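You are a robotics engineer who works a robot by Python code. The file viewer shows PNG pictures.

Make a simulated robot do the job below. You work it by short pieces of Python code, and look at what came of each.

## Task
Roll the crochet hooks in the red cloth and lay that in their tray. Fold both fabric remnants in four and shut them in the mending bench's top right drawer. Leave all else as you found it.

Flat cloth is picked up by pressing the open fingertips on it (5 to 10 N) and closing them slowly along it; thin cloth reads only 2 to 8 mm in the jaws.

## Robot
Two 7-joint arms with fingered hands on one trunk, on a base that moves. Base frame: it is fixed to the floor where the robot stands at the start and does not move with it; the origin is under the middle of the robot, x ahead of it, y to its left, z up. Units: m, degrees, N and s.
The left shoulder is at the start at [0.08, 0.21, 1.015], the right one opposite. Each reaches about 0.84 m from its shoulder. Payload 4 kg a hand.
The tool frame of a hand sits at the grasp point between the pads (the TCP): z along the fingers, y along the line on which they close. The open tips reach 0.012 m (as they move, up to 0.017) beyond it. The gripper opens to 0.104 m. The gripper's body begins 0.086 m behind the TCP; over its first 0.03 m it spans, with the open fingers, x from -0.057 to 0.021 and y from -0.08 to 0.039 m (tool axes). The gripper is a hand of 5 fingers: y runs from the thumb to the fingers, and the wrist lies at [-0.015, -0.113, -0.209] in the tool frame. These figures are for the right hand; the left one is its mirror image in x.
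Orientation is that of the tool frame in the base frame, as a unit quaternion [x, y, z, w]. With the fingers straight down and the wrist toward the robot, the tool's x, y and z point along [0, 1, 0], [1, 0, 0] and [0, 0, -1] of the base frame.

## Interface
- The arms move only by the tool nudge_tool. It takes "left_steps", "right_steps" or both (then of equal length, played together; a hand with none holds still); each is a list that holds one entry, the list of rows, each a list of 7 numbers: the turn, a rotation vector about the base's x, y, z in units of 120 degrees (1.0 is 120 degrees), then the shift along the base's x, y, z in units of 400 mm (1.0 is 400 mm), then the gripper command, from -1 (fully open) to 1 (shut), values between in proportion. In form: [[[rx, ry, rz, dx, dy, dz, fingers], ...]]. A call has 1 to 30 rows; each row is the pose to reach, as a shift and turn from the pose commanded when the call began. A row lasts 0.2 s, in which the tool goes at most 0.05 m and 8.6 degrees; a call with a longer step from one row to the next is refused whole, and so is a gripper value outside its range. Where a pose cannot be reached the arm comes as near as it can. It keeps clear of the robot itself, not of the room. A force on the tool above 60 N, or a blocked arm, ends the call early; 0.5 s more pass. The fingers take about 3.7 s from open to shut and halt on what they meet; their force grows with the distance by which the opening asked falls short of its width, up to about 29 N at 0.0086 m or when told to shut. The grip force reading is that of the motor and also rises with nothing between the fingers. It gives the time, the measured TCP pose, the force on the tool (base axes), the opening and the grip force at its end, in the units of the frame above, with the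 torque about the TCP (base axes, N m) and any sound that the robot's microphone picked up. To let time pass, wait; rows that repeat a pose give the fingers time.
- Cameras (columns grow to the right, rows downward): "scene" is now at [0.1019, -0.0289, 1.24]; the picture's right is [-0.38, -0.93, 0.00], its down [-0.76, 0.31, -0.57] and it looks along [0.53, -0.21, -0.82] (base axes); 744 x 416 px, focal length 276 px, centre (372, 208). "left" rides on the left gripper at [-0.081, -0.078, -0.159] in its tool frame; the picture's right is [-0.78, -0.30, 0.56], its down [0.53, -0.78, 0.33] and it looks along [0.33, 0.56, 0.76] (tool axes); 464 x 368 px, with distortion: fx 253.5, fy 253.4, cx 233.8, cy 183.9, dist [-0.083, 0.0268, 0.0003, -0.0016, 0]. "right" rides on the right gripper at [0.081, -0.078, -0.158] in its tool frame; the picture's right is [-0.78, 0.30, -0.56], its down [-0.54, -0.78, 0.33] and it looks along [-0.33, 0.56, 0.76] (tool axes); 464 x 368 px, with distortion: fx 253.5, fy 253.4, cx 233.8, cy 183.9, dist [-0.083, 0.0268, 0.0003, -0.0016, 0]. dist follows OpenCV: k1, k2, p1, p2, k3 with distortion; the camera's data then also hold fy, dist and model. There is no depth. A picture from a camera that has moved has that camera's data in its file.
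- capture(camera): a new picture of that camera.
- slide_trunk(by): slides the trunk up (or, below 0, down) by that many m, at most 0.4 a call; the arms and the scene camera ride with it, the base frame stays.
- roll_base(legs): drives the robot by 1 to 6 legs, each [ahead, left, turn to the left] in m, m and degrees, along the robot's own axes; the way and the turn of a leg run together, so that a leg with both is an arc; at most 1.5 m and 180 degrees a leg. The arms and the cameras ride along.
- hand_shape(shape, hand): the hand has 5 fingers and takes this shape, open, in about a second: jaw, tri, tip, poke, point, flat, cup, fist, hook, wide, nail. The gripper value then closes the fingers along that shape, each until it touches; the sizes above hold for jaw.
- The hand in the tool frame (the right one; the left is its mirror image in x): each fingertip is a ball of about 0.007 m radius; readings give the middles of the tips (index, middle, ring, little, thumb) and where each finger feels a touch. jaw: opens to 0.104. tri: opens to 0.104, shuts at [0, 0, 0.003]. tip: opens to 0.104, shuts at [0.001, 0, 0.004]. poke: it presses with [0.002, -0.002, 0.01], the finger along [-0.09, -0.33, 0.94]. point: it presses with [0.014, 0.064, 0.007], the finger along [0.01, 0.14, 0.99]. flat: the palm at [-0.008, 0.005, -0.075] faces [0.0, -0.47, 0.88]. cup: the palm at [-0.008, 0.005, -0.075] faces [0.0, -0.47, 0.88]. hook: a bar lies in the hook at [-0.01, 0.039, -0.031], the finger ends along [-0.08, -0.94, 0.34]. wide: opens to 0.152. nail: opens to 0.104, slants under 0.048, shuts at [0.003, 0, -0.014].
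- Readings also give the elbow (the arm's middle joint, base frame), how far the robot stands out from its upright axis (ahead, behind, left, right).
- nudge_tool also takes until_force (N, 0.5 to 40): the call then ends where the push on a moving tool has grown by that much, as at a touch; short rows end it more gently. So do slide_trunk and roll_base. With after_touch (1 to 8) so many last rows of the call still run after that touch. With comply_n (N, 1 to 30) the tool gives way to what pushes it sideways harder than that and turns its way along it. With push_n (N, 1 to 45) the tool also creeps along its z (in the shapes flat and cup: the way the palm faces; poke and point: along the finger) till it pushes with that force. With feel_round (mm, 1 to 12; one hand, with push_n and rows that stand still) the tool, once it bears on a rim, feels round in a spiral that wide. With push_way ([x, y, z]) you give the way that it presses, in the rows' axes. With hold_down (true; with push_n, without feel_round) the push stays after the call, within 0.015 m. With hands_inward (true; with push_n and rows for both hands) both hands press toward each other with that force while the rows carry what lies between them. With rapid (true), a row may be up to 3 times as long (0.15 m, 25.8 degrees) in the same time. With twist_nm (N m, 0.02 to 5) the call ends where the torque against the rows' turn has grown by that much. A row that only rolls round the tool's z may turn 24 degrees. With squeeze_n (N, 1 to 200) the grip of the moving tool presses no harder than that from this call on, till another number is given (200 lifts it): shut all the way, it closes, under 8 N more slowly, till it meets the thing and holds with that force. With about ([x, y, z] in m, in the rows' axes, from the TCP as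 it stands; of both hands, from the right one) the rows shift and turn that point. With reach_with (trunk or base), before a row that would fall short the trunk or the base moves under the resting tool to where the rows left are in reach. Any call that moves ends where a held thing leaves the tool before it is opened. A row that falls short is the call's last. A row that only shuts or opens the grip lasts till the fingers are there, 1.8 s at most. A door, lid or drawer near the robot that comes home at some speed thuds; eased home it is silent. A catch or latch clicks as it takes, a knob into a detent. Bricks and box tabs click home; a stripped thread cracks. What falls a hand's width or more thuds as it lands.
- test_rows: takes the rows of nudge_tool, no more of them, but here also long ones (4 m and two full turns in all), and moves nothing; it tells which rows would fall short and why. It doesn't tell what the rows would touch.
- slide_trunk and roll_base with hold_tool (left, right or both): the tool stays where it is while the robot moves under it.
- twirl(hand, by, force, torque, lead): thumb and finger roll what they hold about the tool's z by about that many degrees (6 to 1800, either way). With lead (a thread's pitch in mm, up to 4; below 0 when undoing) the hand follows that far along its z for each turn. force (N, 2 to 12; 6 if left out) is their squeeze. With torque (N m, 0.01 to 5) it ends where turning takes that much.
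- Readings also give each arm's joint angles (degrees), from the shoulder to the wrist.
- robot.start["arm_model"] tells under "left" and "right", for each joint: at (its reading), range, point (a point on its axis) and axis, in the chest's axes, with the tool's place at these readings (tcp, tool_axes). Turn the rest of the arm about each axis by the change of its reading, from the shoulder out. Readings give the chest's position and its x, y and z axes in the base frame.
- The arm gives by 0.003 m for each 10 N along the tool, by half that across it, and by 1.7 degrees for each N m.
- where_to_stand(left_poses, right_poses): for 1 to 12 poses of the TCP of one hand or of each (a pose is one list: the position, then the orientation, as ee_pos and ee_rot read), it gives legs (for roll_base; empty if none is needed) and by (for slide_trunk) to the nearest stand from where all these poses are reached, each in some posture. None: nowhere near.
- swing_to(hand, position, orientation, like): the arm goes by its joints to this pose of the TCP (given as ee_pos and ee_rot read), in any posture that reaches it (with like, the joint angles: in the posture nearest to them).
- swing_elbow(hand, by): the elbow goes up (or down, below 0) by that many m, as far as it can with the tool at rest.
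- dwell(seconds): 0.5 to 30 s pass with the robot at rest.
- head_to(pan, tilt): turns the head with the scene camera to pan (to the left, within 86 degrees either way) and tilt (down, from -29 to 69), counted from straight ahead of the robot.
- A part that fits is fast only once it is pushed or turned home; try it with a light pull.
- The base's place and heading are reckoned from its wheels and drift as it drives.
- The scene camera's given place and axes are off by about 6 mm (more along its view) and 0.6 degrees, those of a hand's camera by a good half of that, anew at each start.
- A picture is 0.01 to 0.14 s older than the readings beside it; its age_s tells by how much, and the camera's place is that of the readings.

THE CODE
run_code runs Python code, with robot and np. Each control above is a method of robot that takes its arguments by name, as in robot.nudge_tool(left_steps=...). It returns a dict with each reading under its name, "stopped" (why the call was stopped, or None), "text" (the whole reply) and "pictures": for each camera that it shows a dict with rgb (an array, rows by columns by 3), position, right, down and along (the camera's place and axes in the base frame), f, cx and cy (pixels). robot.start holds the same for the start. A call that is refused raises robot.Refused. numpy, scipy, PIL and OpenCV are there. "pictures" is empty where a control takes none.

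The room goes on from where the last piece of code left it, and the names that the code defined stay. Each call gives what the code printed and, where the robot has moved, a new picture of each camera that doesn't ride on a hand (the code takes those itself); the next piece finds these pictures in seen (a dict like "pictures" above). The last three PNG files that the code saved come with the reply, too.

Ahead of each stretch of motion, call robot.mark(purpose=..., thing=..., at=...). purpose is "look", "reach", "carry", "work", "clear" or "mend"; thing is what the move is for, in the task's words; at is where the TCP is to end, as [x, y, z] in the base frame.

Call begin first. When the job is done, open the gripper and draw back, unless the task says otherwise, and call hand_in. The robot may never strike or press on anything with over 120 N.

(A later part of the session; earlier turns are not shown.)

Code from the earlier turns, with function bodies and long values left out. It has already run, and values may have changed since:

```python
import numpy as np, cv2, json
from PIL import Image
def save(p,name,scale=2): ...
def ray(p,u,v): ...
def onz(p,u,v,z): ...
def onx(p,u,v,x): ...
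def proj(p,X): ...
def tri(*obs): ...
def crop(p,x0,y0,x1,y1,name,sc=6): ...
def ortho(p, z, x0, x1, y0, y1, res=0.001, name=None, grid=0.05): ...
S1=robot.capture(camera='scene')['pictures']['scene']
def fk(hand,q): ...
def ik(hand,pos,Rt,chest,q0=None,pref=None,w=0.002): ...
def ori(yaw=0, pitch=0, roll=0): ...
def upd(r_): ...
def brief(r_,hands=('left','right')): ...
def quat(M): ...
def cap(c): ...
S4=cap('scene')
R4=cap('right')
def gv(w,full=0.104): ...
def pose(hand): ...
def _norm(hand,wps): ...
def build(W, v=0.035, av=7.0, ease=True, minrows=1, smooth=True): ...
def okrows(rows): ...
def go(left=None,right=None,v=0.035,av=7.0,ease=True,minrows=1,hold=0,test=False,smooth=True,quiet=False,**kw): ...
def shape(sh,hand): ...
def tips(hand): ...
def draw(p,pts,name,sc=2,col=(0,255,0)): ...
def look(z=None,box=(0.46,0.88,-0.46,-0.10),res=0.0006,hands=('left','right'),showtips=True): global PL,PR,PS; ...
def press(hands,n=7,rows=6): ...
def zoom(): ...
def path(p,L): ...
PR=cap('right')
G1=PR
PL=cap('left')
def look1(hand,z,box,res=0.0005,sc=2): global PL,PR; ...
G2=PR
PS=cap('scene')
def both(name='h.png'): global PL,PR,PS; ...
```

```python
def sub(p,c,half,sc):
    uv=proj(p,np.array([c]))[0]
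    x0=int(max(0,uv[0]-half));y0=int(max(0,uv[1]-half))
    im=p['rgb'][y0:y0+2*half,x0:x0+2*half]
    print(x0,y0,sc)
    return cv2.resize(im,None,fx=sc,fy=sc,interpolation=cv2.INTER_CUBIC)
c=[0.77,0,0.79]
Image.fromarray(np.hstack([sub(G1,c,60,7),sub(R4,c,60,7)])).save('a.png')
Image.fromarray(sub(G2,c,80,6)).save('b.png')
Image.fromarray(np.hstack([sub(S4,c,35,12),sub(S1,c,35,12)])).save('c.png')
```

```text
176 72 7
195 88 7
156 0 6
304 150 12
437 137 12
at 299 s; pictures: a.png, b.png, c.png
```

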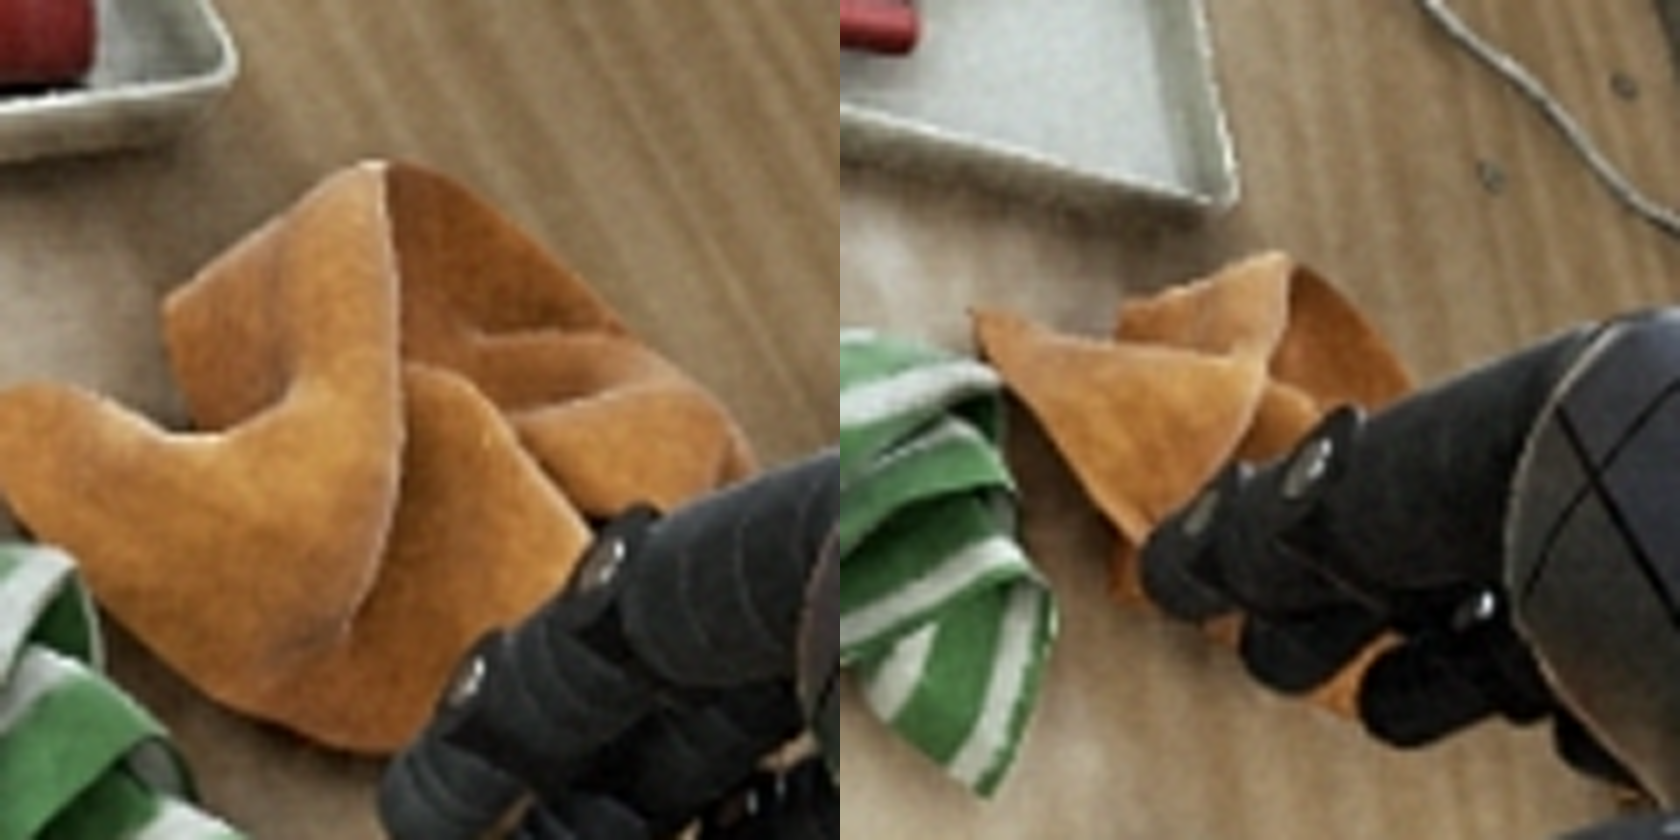

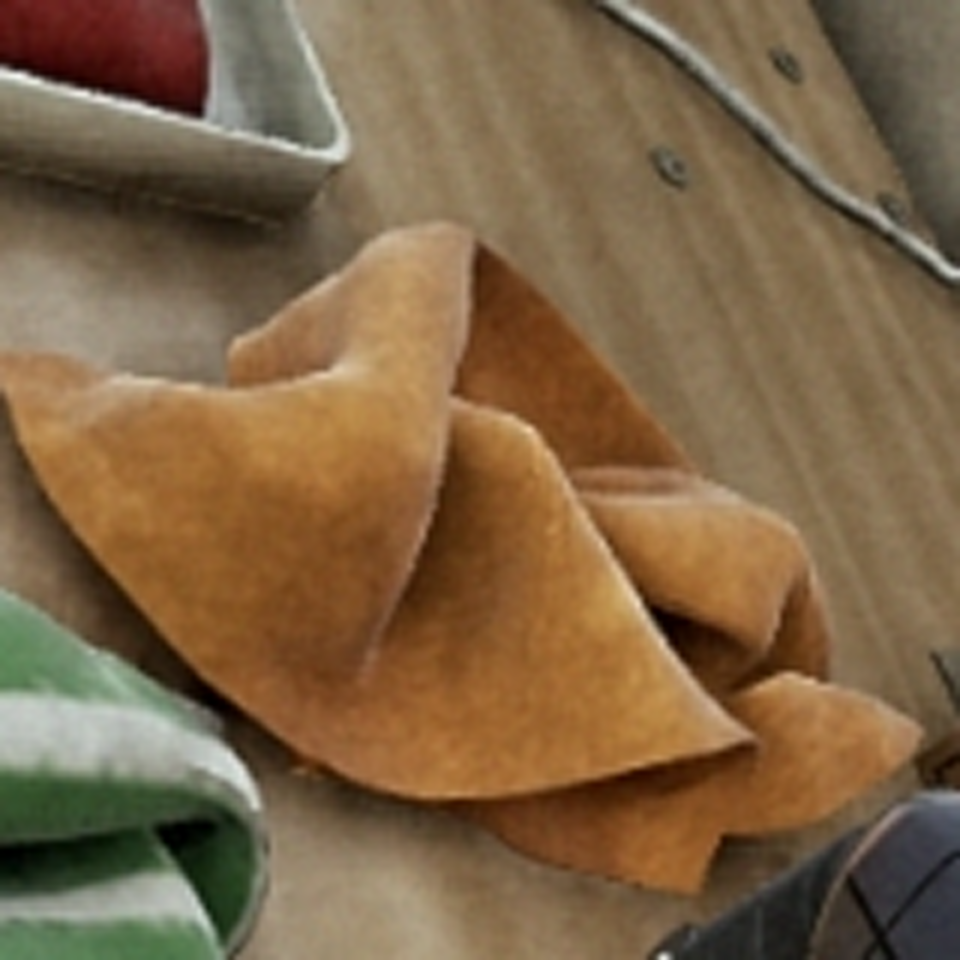

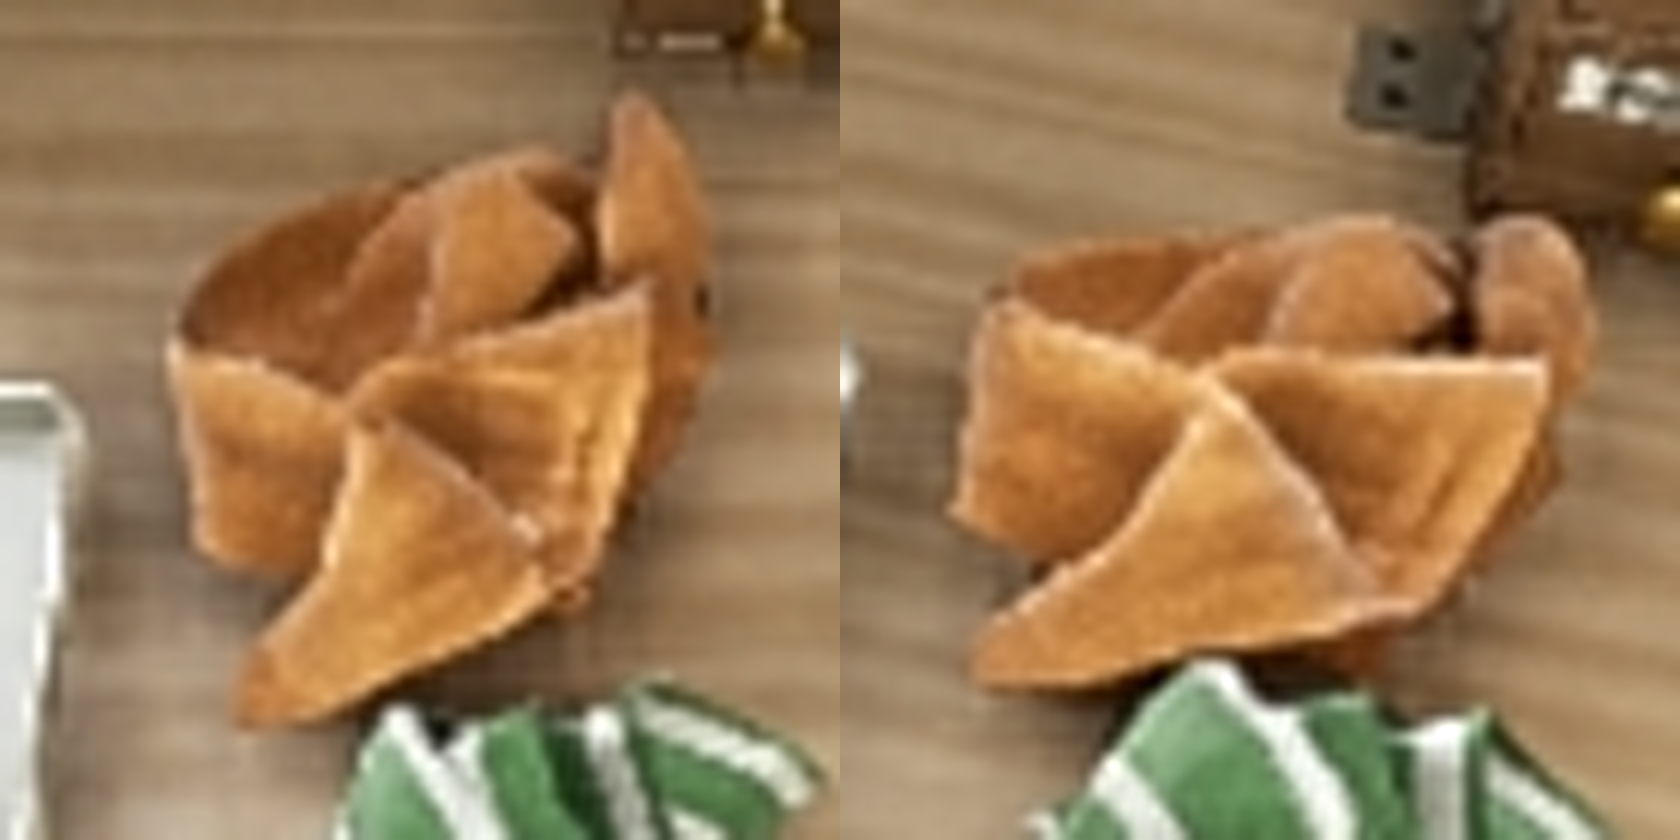

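```python
print('B',tri((S4,357.7,173.7),(S1,495.5,167.2),(G2,281.3,122.8)))
print('A',tri((S4,323.5,209.9),(S1,447.8,193.2),(G2,155,59.5)))
print('mid',tri((S4,304+575/12-.5,150+575/12-.5),(S1,437+(1420-840)/12-.5,137+605/12-.5),(G2,156+420/6-.5,798/6-.5)))
print('ridge',tri((S4,304+352/12-.5,150+415/12-.5),(S1,437+(1210-840)/12-.5,137+380/12-.5),(G2,156+440/6-.5,400/6-.5)))
print('left top',tri((S4,304+178/12-.5,150+345/12-.5),(S1,437+(1000-840)/12-.5,137+305/12-.5),(G2,156+470/6-.5,232/6-.5)))
print('far tip',tri((S4,304+632/12-.5,150+95/12-.5),(G2,156+922/6-.5,730/6-.5)))
print('low corner',onz(G2,156+700/6-.5,890/6-.5,0.763))
```

```text
B (array([ 0.8193, -0.055 ,  0.7895]), [0.0025472912733470955, 0.0007336288526223755, 0.001988865555816469])
A (array([0.6979, 0.0468, 0.7585]), [0.0035264783182339726, 0.0019242288898027235, 0.0038885719855750274])
mid (array([ 0.76  , -0.0406,  0.7526]), [0.008795438203410536, 0.0064471496050929255, 0.006448871764539753])
ridge (array([0.7667, 0.0177, 0.798 ]), [0.0013927528854655218, 0.004401653718929645, 0.005368957319136498])
left top (array([0.7958, 0.0672, 0.7916]), [0.000900824439069368, 0.0006463685456360215, 0.0003627459390913824])
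far tip (array([ 0.9001, -0.0472,  0.7797]), [0.0029165791173087806, 0.002916579117308736])
low corner [ 0.8182 -0.0784  0.763 ]
at 299 s; pictures: none, as the robot has not moved
```

```python
robot.mark(purpose='reach',thing='orange fabric remnant',at=[0.785,-0.06,0.86])
pl,Rl=pose('left');pr,Rr=pose('right')
L=[(pl+[0,0,0.04],None,gv(0.012)),((0.67,-0.03,0.875),ori(-32),gv(0.03)),((0.625,0.115,0.885),ori(-35),gv(0.045))]
Rw=[(pr+[0,0,0.04],None,gv(0.012)),((0.73,-0.21,0.865),ori(14,5),gv(0.025)),((0.78,-0.065,0.86),ori(8,10),gv(0.036))]
t=go(left=L,right=Rw,test=True)
if 'short' not in t['text'] or 'No row' in t['text'] or 'no row' in t['text']:
    go(left=L,right=Rw,v=0.035)
    both()
    Image.fromarray(np.hstack([cv2.resize(p['rgb'],None,fx=2,fy=2,interpolation=cv2.INTER_CUBIC) for p in (PL,PR)])).save('h.png')
```

```text
every row is in reach
left fingertips at the last pose, as now bent (base frame): [[0.633, 0.108, 0.881], [0.627, 0.124, 0.932], [0.634, 0.139, 0.94], [0.639, 0.149, 0.946], [0.616, 0.121, 0.882]]
right fingertips at the last pose, as now bent (base frame): [[0.79, -0.062, 0.857], [0.769, -0.075, 0.905], [0.767, -0.092, 0.912], [0.766, -0.103, 0.919], [0.768, -0.066, 0.853]]
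t 302.4 stopped None {}
  left pos [0.6249 0.1151 0.8856] F [-0.2, -1.0, -1.0] w 0.0449 gf 0.0 q [58.0, 33.9, -59.1, 100.5, 46.3, -81.1, -21.2] elb [0.282, 0.254, 0.951]
  right pos [ 0.7793 -0.0646  0.8597] F [0.2, -0.9, 0.6] w 0.035 gf 0.2 q [4.4, 57.1, -70.2, 61.9, 15.4, -57.9, 54.9] elb [0.459, -0.347, 1.037]
  extra {"left joints allow a turn about the tool's z of": [170.0, -100.0], "right joints allow a turn about the tool's z of": [70.0, -90.0]}
at 302 s; pictures: scene, h.png
```

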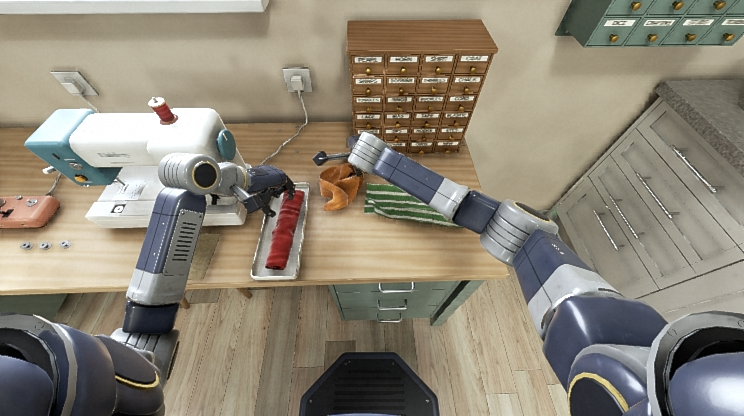

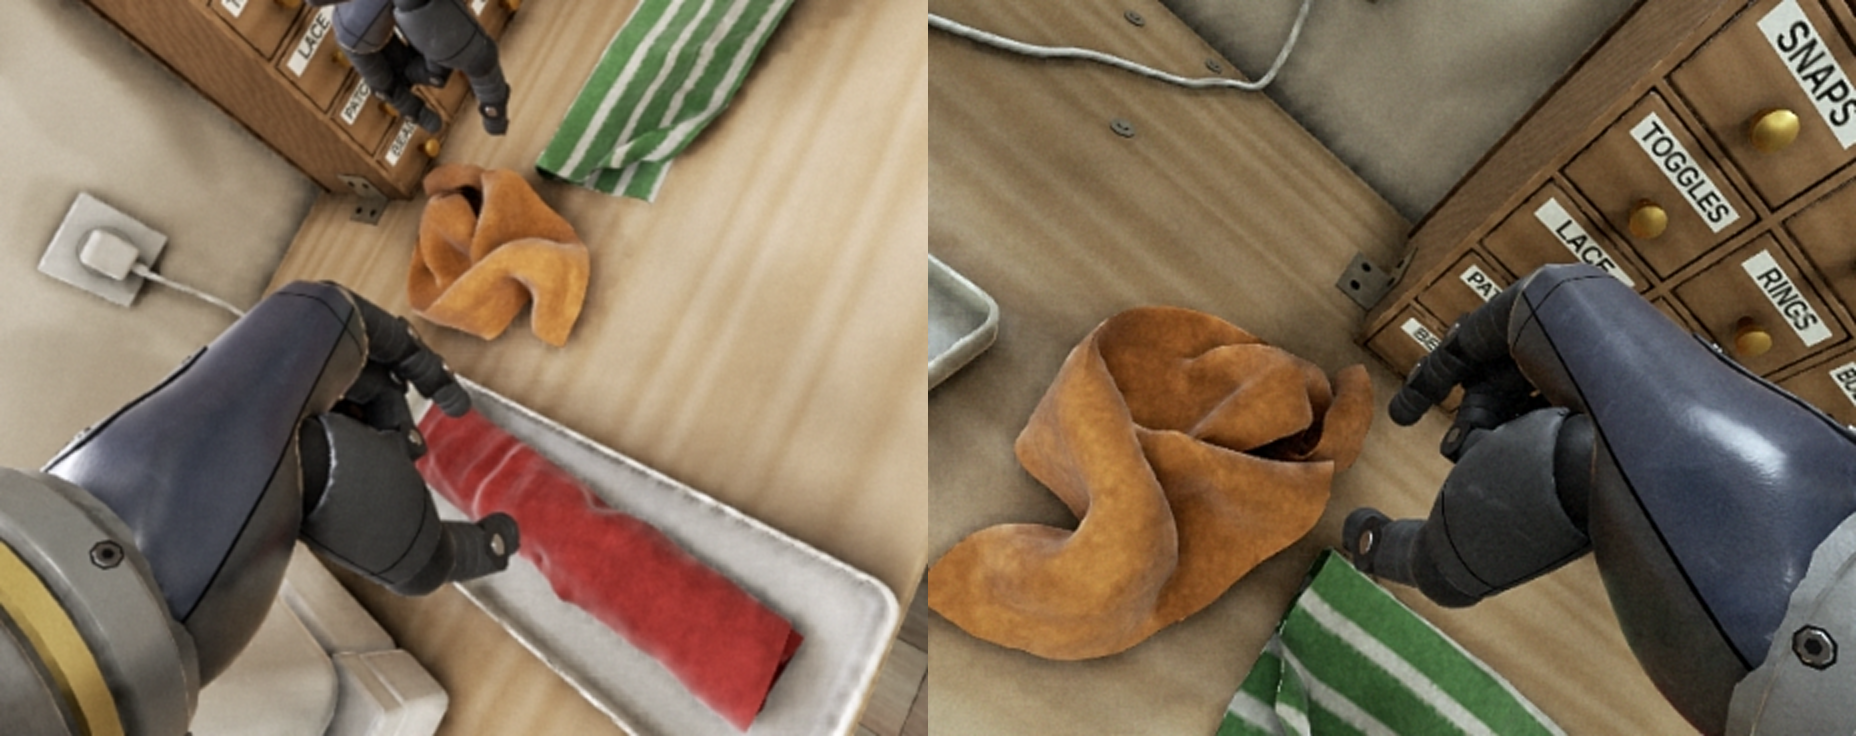

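```python
OL,OR,OS=PL,PR,PS
crop(OL,190,65,310,185,'a.png',8)
crop(OR,0,140,240,340,'b.png',5)
```

```text
at 302 s; pictures: a.png, b.png
```

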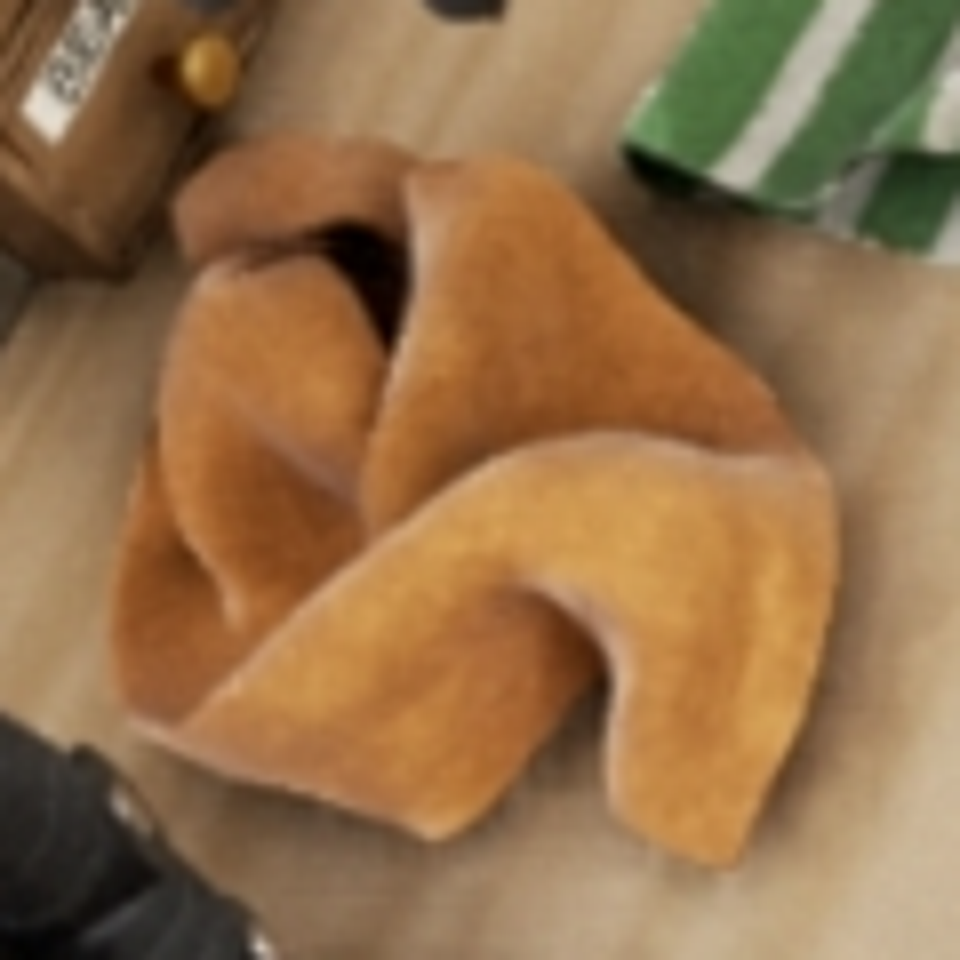

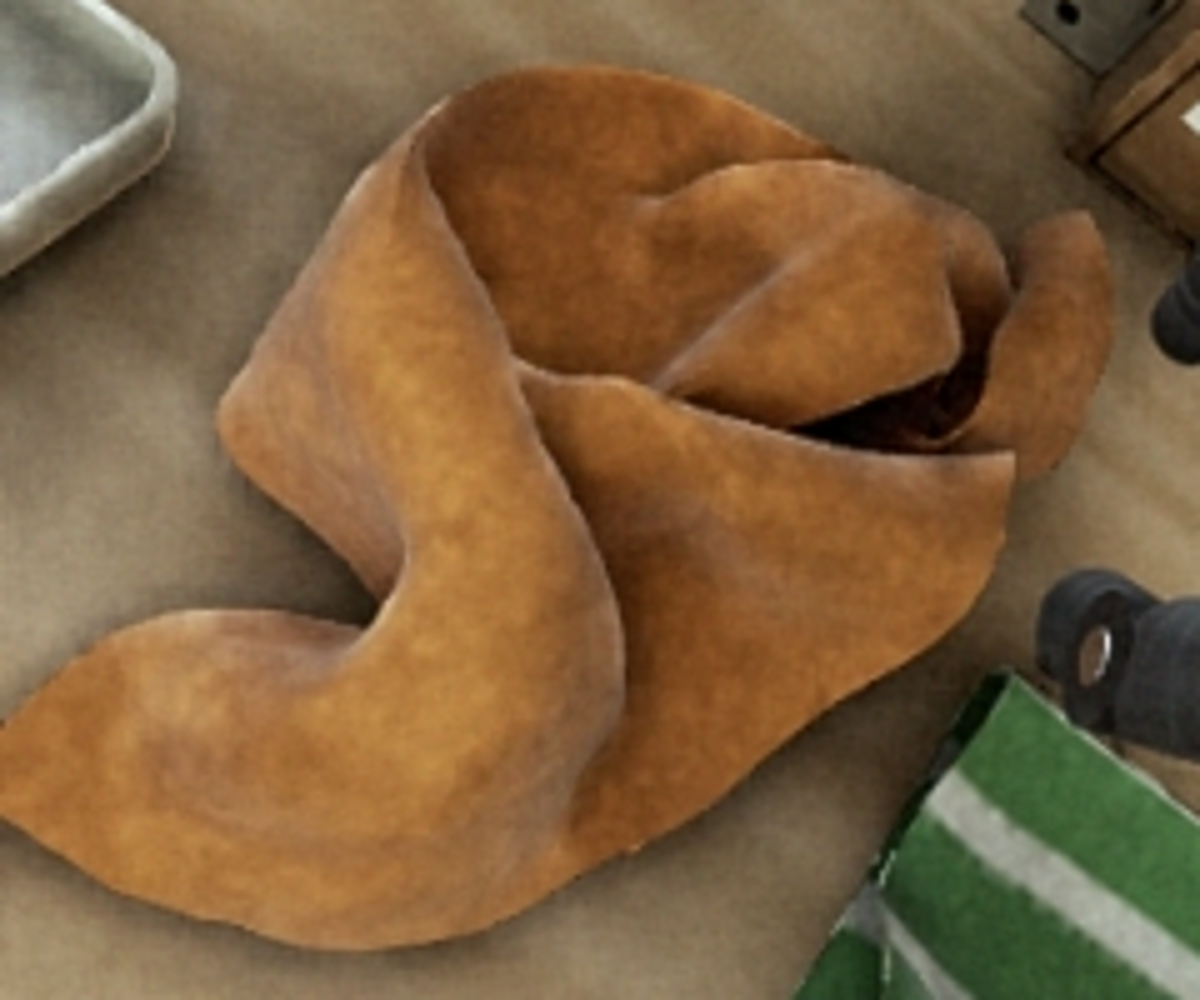

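```python
a=lambda u,v:(OL,190+u/8-.5,65+v/8-.5)
b=lambda u,v:(OR,u/5-.5,140+v/5-.5)
print('B',tri(a(408,175),b(1013,455),(G2,281.3,122.8)))
print('A',tri(a(730,865),(G2,155,59.5),(S4,323.5,209.9)), onz(*a(730,865),0.762))
print('knee',tri(a(435,838),b(220,420),(G2,156+230/6-.5,350/6-.5)))
box=(0.66,0.78,-0.05,0.09)
ims=[ortho(p,z,*box,0.0003,grid=0.02) for z in (0.765,0.78) for p in (OL,OR,G2,OS)]
Image.fromarray(np.vstack([np.hstack(ims[:4]),np.hstack(ims[4:])])).save('o.png')
```

```text
B (array([ 0.8056, -0.0622,  0.7982]), [0.002389208492779546, 0.0017630416549237098, 0.0015489006272162236])
A (array([0.6902, 0.0393, 0.7678]), [0.0029430281836209473, 0.0029354416960968204, 0.005624113866815468]) [0.6914 0.0362 0.762 ]
knee (array([0.7423, 0.0499, 0.7662]), [0.0036728606145374912, 0.003000136745482239, 0.0011122047520162222])
at 302 s; pictures: o.png
```

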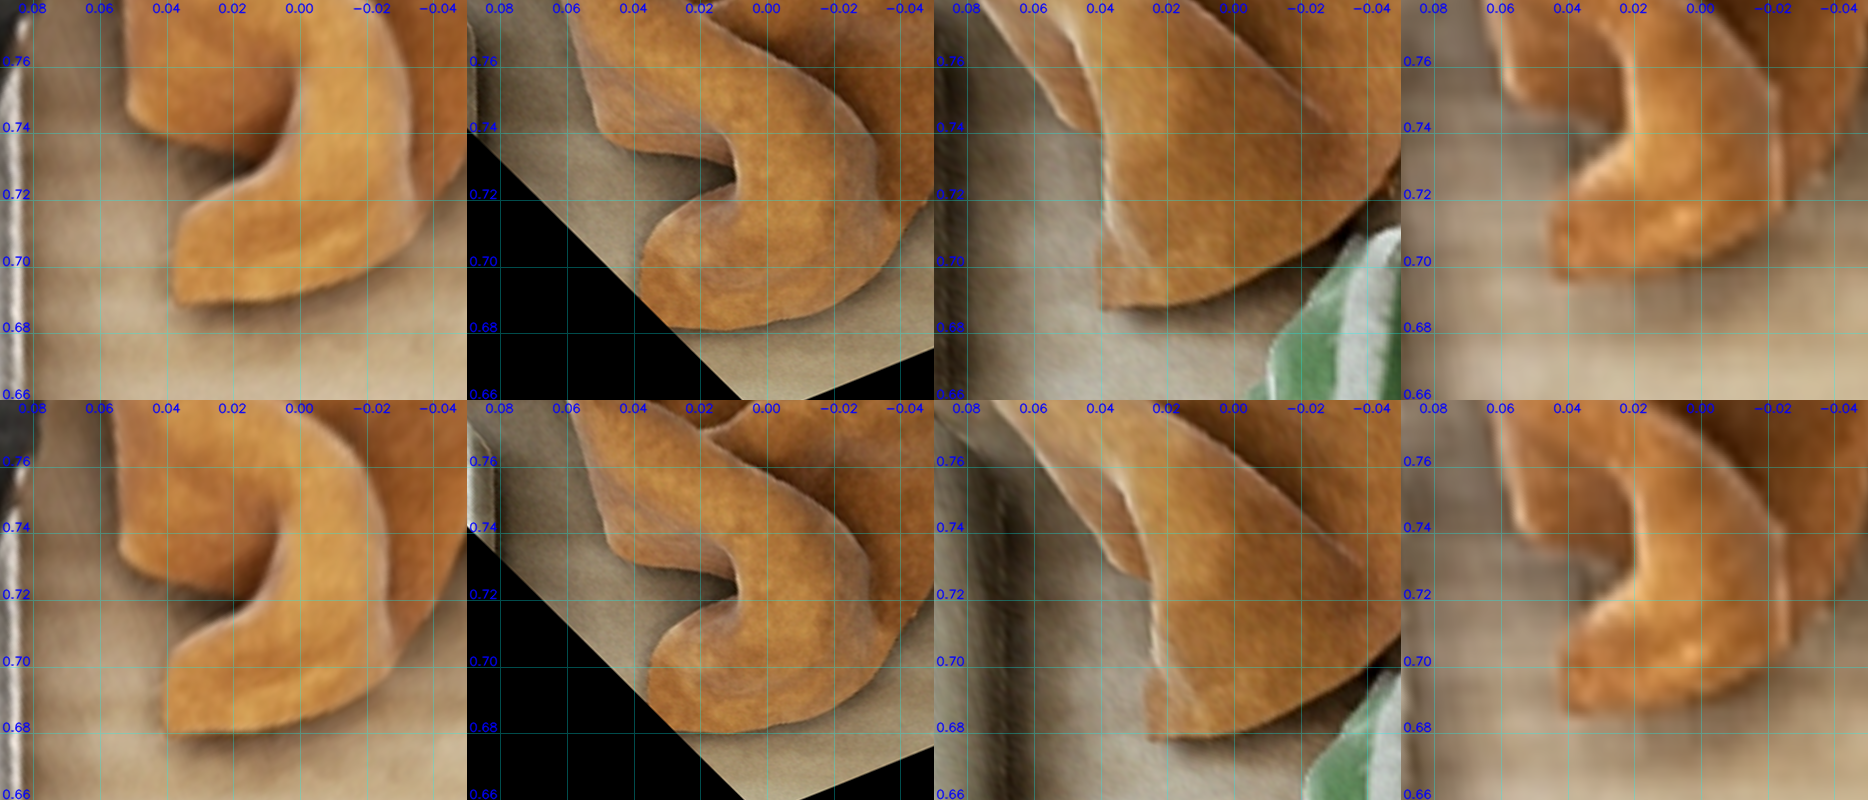

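```python
robot.mark(purpose='reach',thing='orange fabric remnant (near corner)',at=[0.70,0.021,0.776])
L=[((0.655,0.075,0.865),ori(-18),gv(0.04)),((0.697,0.023,0.825),ori(3),gv(0.038)),((0.699,0.021,0.80),ori(3),gv(0.038))]
Rw=[((0.73,-0.16,0.89),ori(5,8,18),gv(0.045)),((0.64,-0.25,0.93),ori(0,0,45),gv(0.06)),((0.62,-0.255,0.935),ori(0,0,50),gv(0.06))]
t=go(left=L,right=Rw,test=True)
if t['text'].startswith('every row'):
    go(left=L,right=Rw,v=0.035)
    look1('left',0.768,(0.65,0.76,-0.04,0.08),res=0.0002)
```

```text
every row is in reach
left fingertips at the last pose, as now bent (base frame): [[0.729, 0.022, 0.796], [0.695, 0.029, 0.847], [0.691, 0.045, 0.855], [0.689, 0.056, 0.861], [0.669, 0.019, 0.797]]
right fingertips at the last pose, as now bent (base frame): [[0.645, -0.252, 0.932], [0.617, -0.297, 0.958], [0.613, -0.313, 0.951], [0.612, -0.326, 0.947], [0.594, -0.253, 0.933]]
t 305.5 stopped None {}
  left pos [0.6987 0.0202 0.7995] F [-0.3, 0.7, 1.6] w 0.036 gf 0.0 q [26.0, 31.8, -57.6, 81.7, 5.3, -68.9, 36.6] elb [0.339, 0.191, 0.946]
  right pos [ 0.6208 -0.2562  0.9346] F [-0.8, -5.0, 2.8] w 0.0598 gf 0.0 q [76.7, 29.8, -72.2, 102.2, 69.0, -63.9, 18.9] elb [0.228, -0.454, 0.943]
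  extra {"left joints allow a turn about the tool's z of": [130.0, -110.0], "right joints allow a turn about the tool's z of": [160.0, -170.0]}
at 306 s; pictures: scene, h.png, o.png
```

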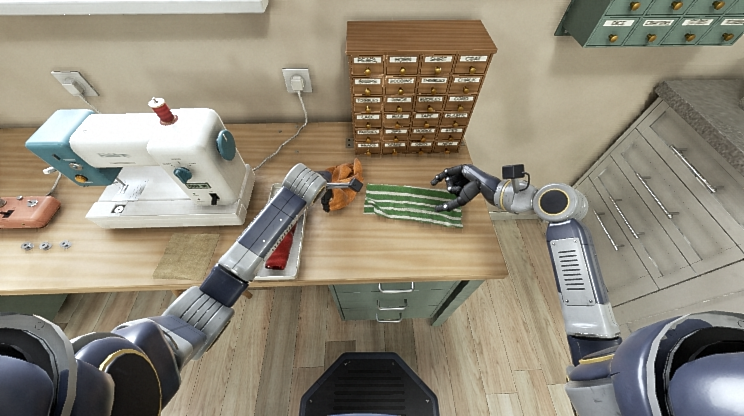

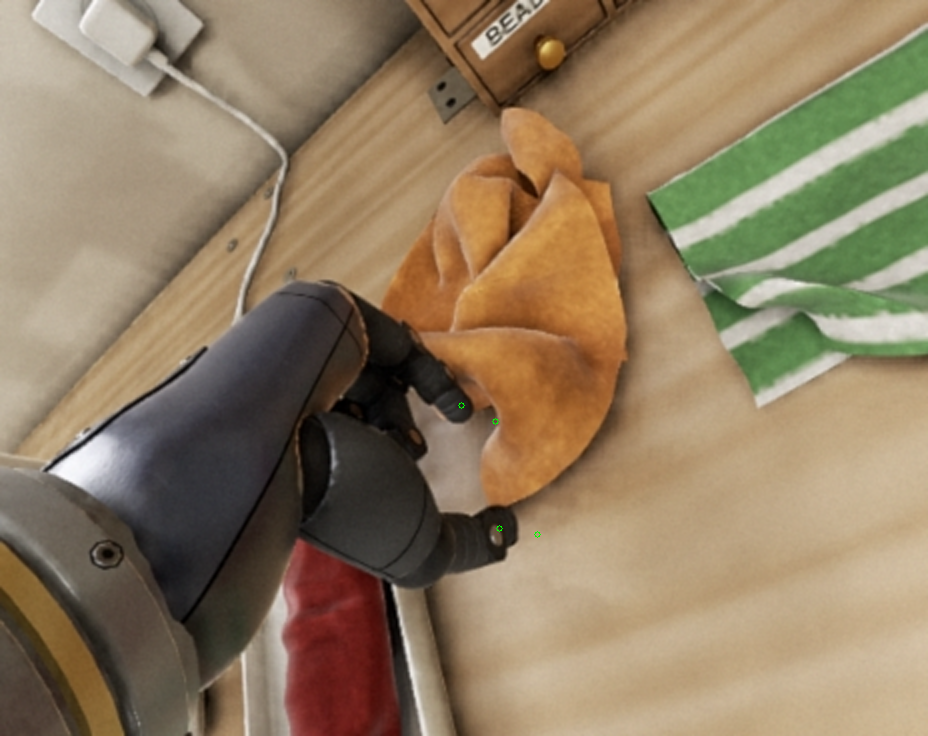

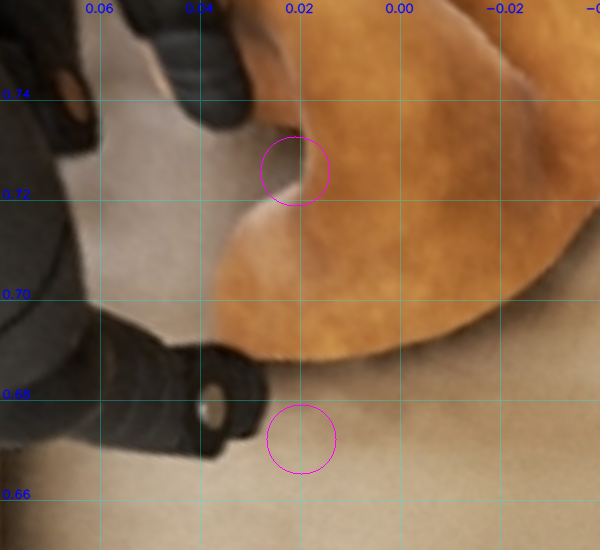

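```python
go(left=[((0.701,0.021,0.7755),ori(3),None)],v=0.012)
robot.mark(purpose='work',thing='orange fabric remnant (pinch corner)',at=[0.701,0.021,0.772])
press(['left'],5,4)
go(left=[(None,None,gv(0.014))],minrows=6,push_n=4,squeeze_n=12)
go(left=[(None,None,1.0)],minrows=2,hold=3,push_n=4)
look1('left',0.768,(0.65,0.76,-0.04,0.08),res=0.0002)
```

```text
t 306.8 stopped None {}
  left pos [0.7011 0.0214 0.7762] F [0.8, -1.1, -0.7] w 0.036 gf 0.1 q [26.8, 30.8, -59.5, 78.4, 4.4, -64.2, 38.2] elb [0.334, 0.192, 0.944]
  extra {"left joints allow a turn about the tool's z of": [120.0, -110.0]}
t 308.1 stopped None {}
  left pos [0.7011 0.0213 0.7717] F [-0.6, 0.5, 6.2] w 0.0388 gf 0.0 q [26.7, 30.6, -59.4, 77.6, 4.3, -63.3, 38.3] elb [0.333, 0.191, 0.943]
  extra {'left_mean force': [-0.21, 0.16, 3.42], 'left_touch': [None, None, None, None, [-0.0045, -0.0314, 0.0113]], 'right_mean force': [-1.07, -4.48, 2.43], "left joints allow a turn about the tool's z of": [120.0, -110.0]}
t 311.8 stopped None {}
  left pos [0.7015 0.0214 0.7708] F [1.8, -0.6, 5.4] w 0.015 gf 0.1 q [26.6, 30.5, -59.3, 77.5, 4.0, -63.1, 38.2] elb [0.332, 0.19, 0.943]
  extra {'left_mean force': [0.4, -0.15, 3.89], 'left_touch': [[-0.004, 0.0113, 0.0114], None, None, None, [-0.0043, -0.0152, 0.0106]], 'right_mean force': [-1.03, -4.74, 2.41], "left joints allow a turn about the tool's z of": [120.0, -110.0]}
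t 314.1 stopped None {}
  left pos [0.7013 0.0211 0.7705] F [-0.1, -0.6, 3.9] w 0.0088 gf 11.9 q [26.6, 30.5, -59.2, 77.4, 4.1, -63.1, 38.2] elb [0.333, 0.19, 0.943]
  extra {'left_mean force': [-0.23, -0.43, 3.37], 'left_touch': [[-0.0042, 0.0081, 0.0107], None, None, None, [-0.0049, -0.0104, 0.0105]], 'right_mean force': [-1.69, -4.3, 3.1], "left joints allow a turn about the tool's z of": [120.0, -110.0]}
at 314 s; pictures: scene, h.png, o.png
```

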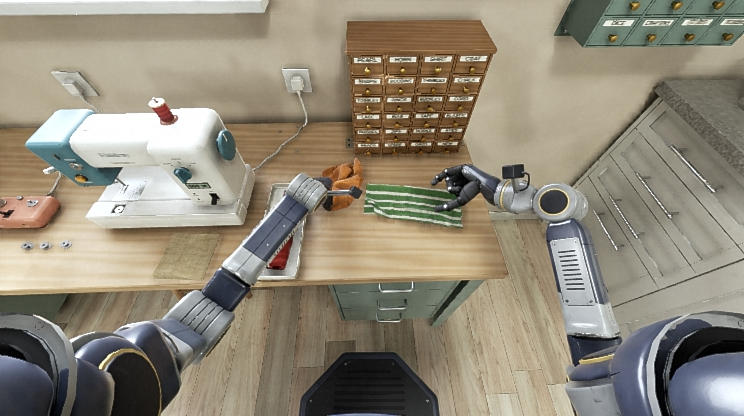

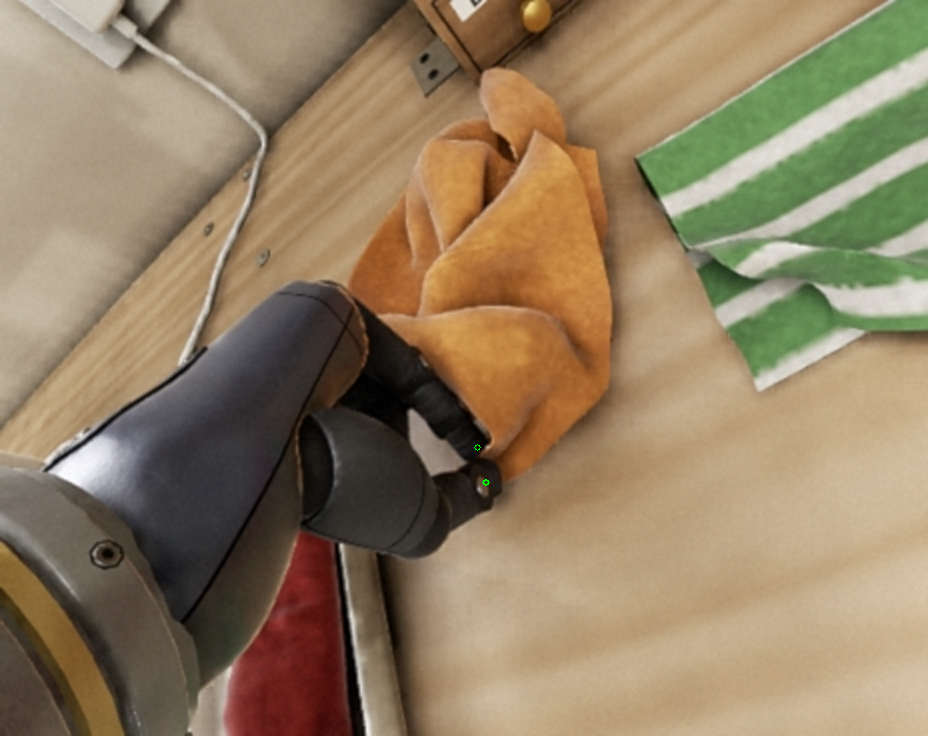

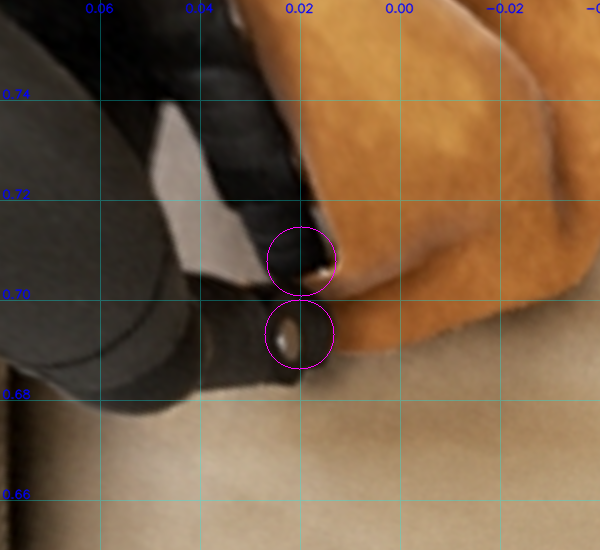

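```python
robot.mark(purpose='work',thing='orange fabric remnant (lift to open it out)',at=[0.63,0.01,1.15])
L=[((0.705,0.018,0.81),ori(3),None),((0.70,0.005,0.97),ori(0,18),None),((0.63,0.01,1.15),ori(0,40),None)]
t=go(left=L,test=True)
if t['text'].startswith('every row'):
    go(left=L,v=[0.014,0.032,0.032])
    both()
    Image.fromarray(np.hstack([cv2.resize(p['rgb'],None,fx=2,fy=2,interpolation=cv2.INTER_CUBIC) for p in (PL,PR)])).save('h.png')
    crop(PS,220,60,440,280,'s.png',4)
```

```text
every row is in reach
left fingertips at the last pose, as now bent (base frame): [[0.637, 0.008, 1.151], [0.59, 0.019, 1.19], [0.584, 0.035, 1.194], [0.581, 0.047, 1.198], [0.625, 0.009, 1.141]]
t 317.6 stopped None {}
  left pos [0.6301 0.0104 1.1484] F [0.9, -1.0, -0.4] w 0.0088 gf 12.3 q [23.5, 48.8, -53.1, 130.9, -6.0, -96.0, 39.5] elb [0.405, 0.213, 0.999]
  extra {"left joints allow a turn about the tool's z of": [210.0, -170.0]}
at 319 s; pictures: scene, h.png, s.png
```

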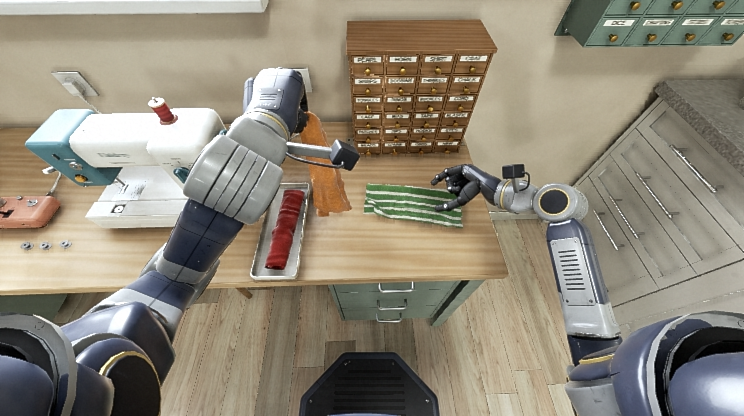

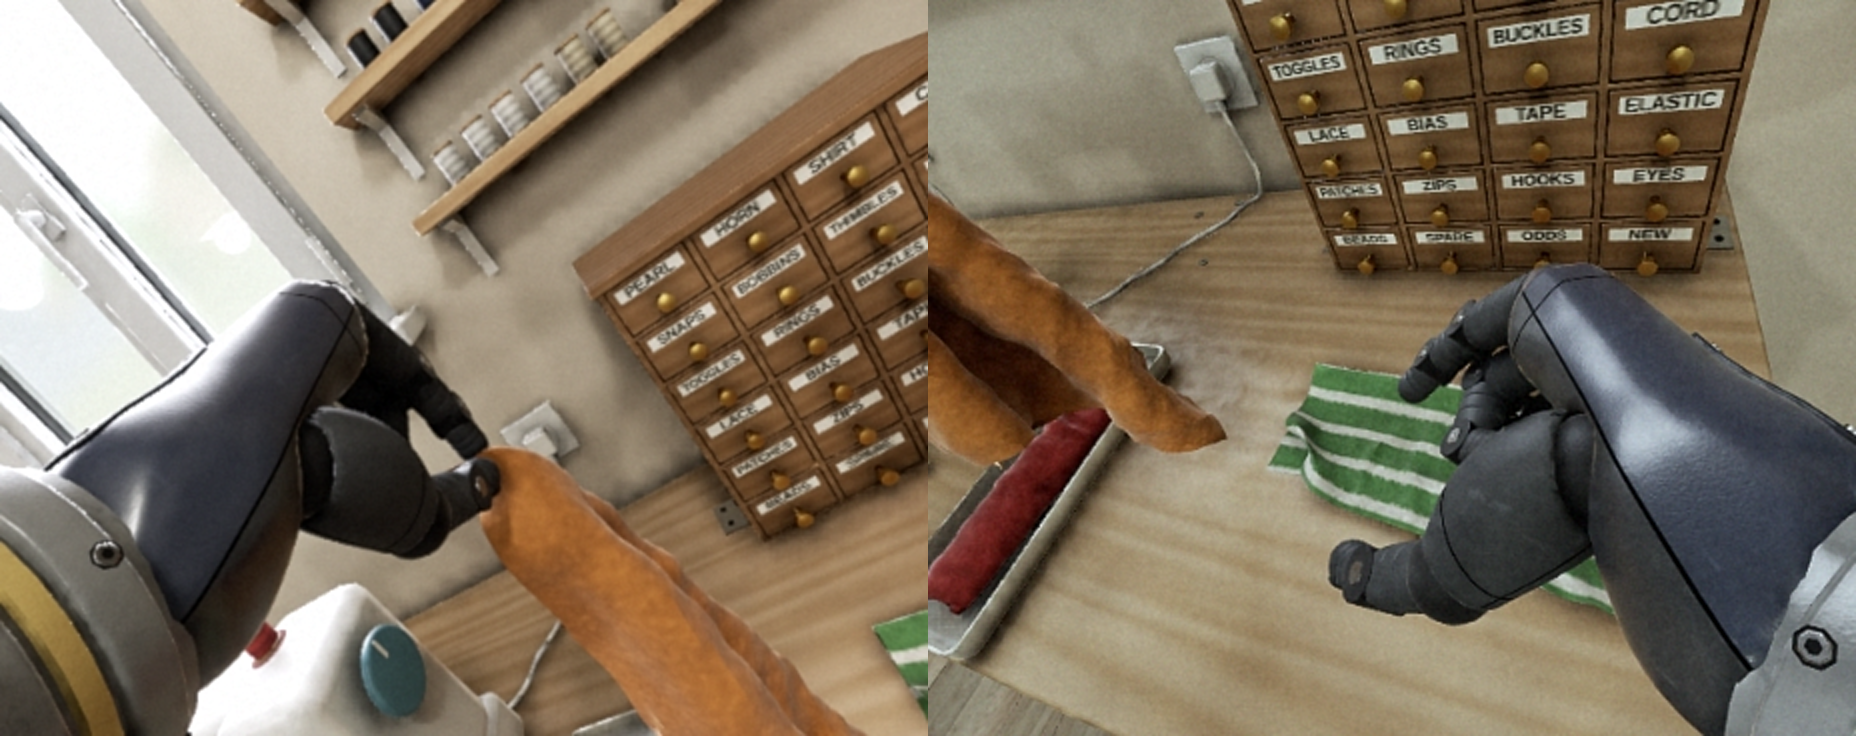

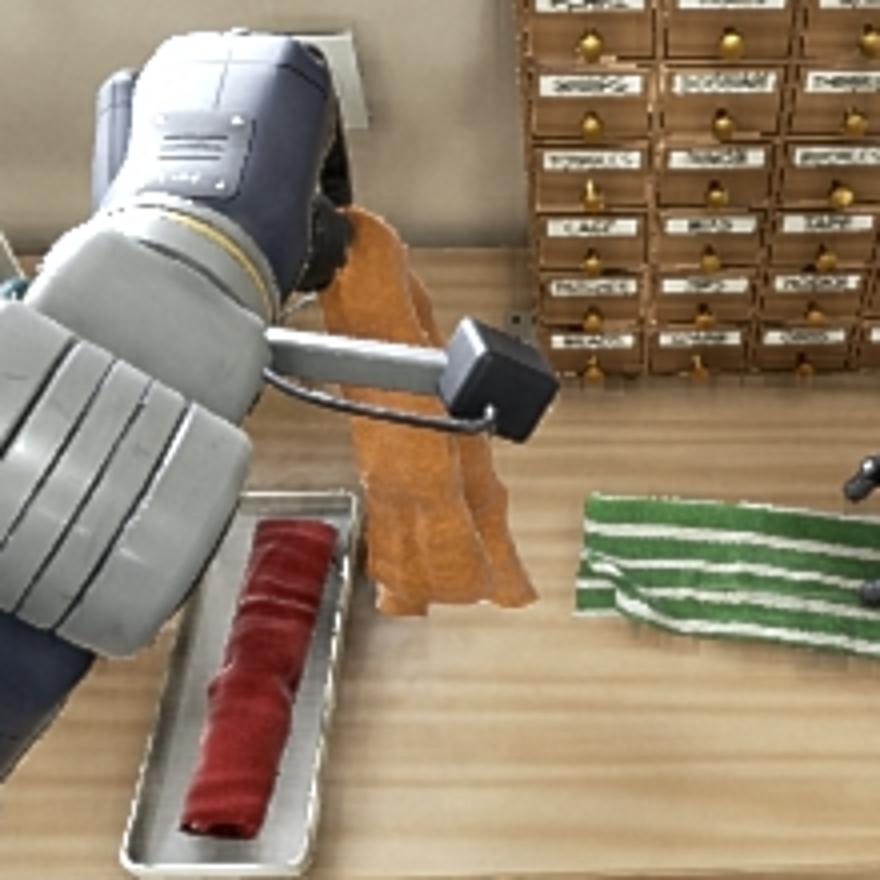

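```python
HL,HR,HS=PL,PR,PS
print('lowest',tri((HS,220+537/4-.5,60+598/4-.5),(HR,(1225-928)/2-.5,437/2-.5)))
print('flap',tri((HS,220+490/4-.5,60+598/4-.5),(HR,(1030-928)/2-.5,438/2-.5)))
print('flap',tri((HS,220+425/4-.5,60+614/4-.5),(HR,(1000-928)/2-.5,465/2-.5)))
crop(HS,295,150,365,225,'s.png',12)
crop(HR,0,80,170,250,'b.png',5)
crop(HL,220,210,464,368,'a.png',4)
```

```text
lowest (array([ 0.6886, -0.0462,  0.7842]), [0.000725047853266174, 0.0007250478532659943])
flap (array([ 0.6042, -0.0291,  0.9099]), [0.002696775709190126, 0.0026967757091901695])
flap (array([0.5946, 0.0079, 0.8959]), [0.003996962433276776, 0.003996962433276636])
at 319 s; pictures: s.png, b.png, a.png
```

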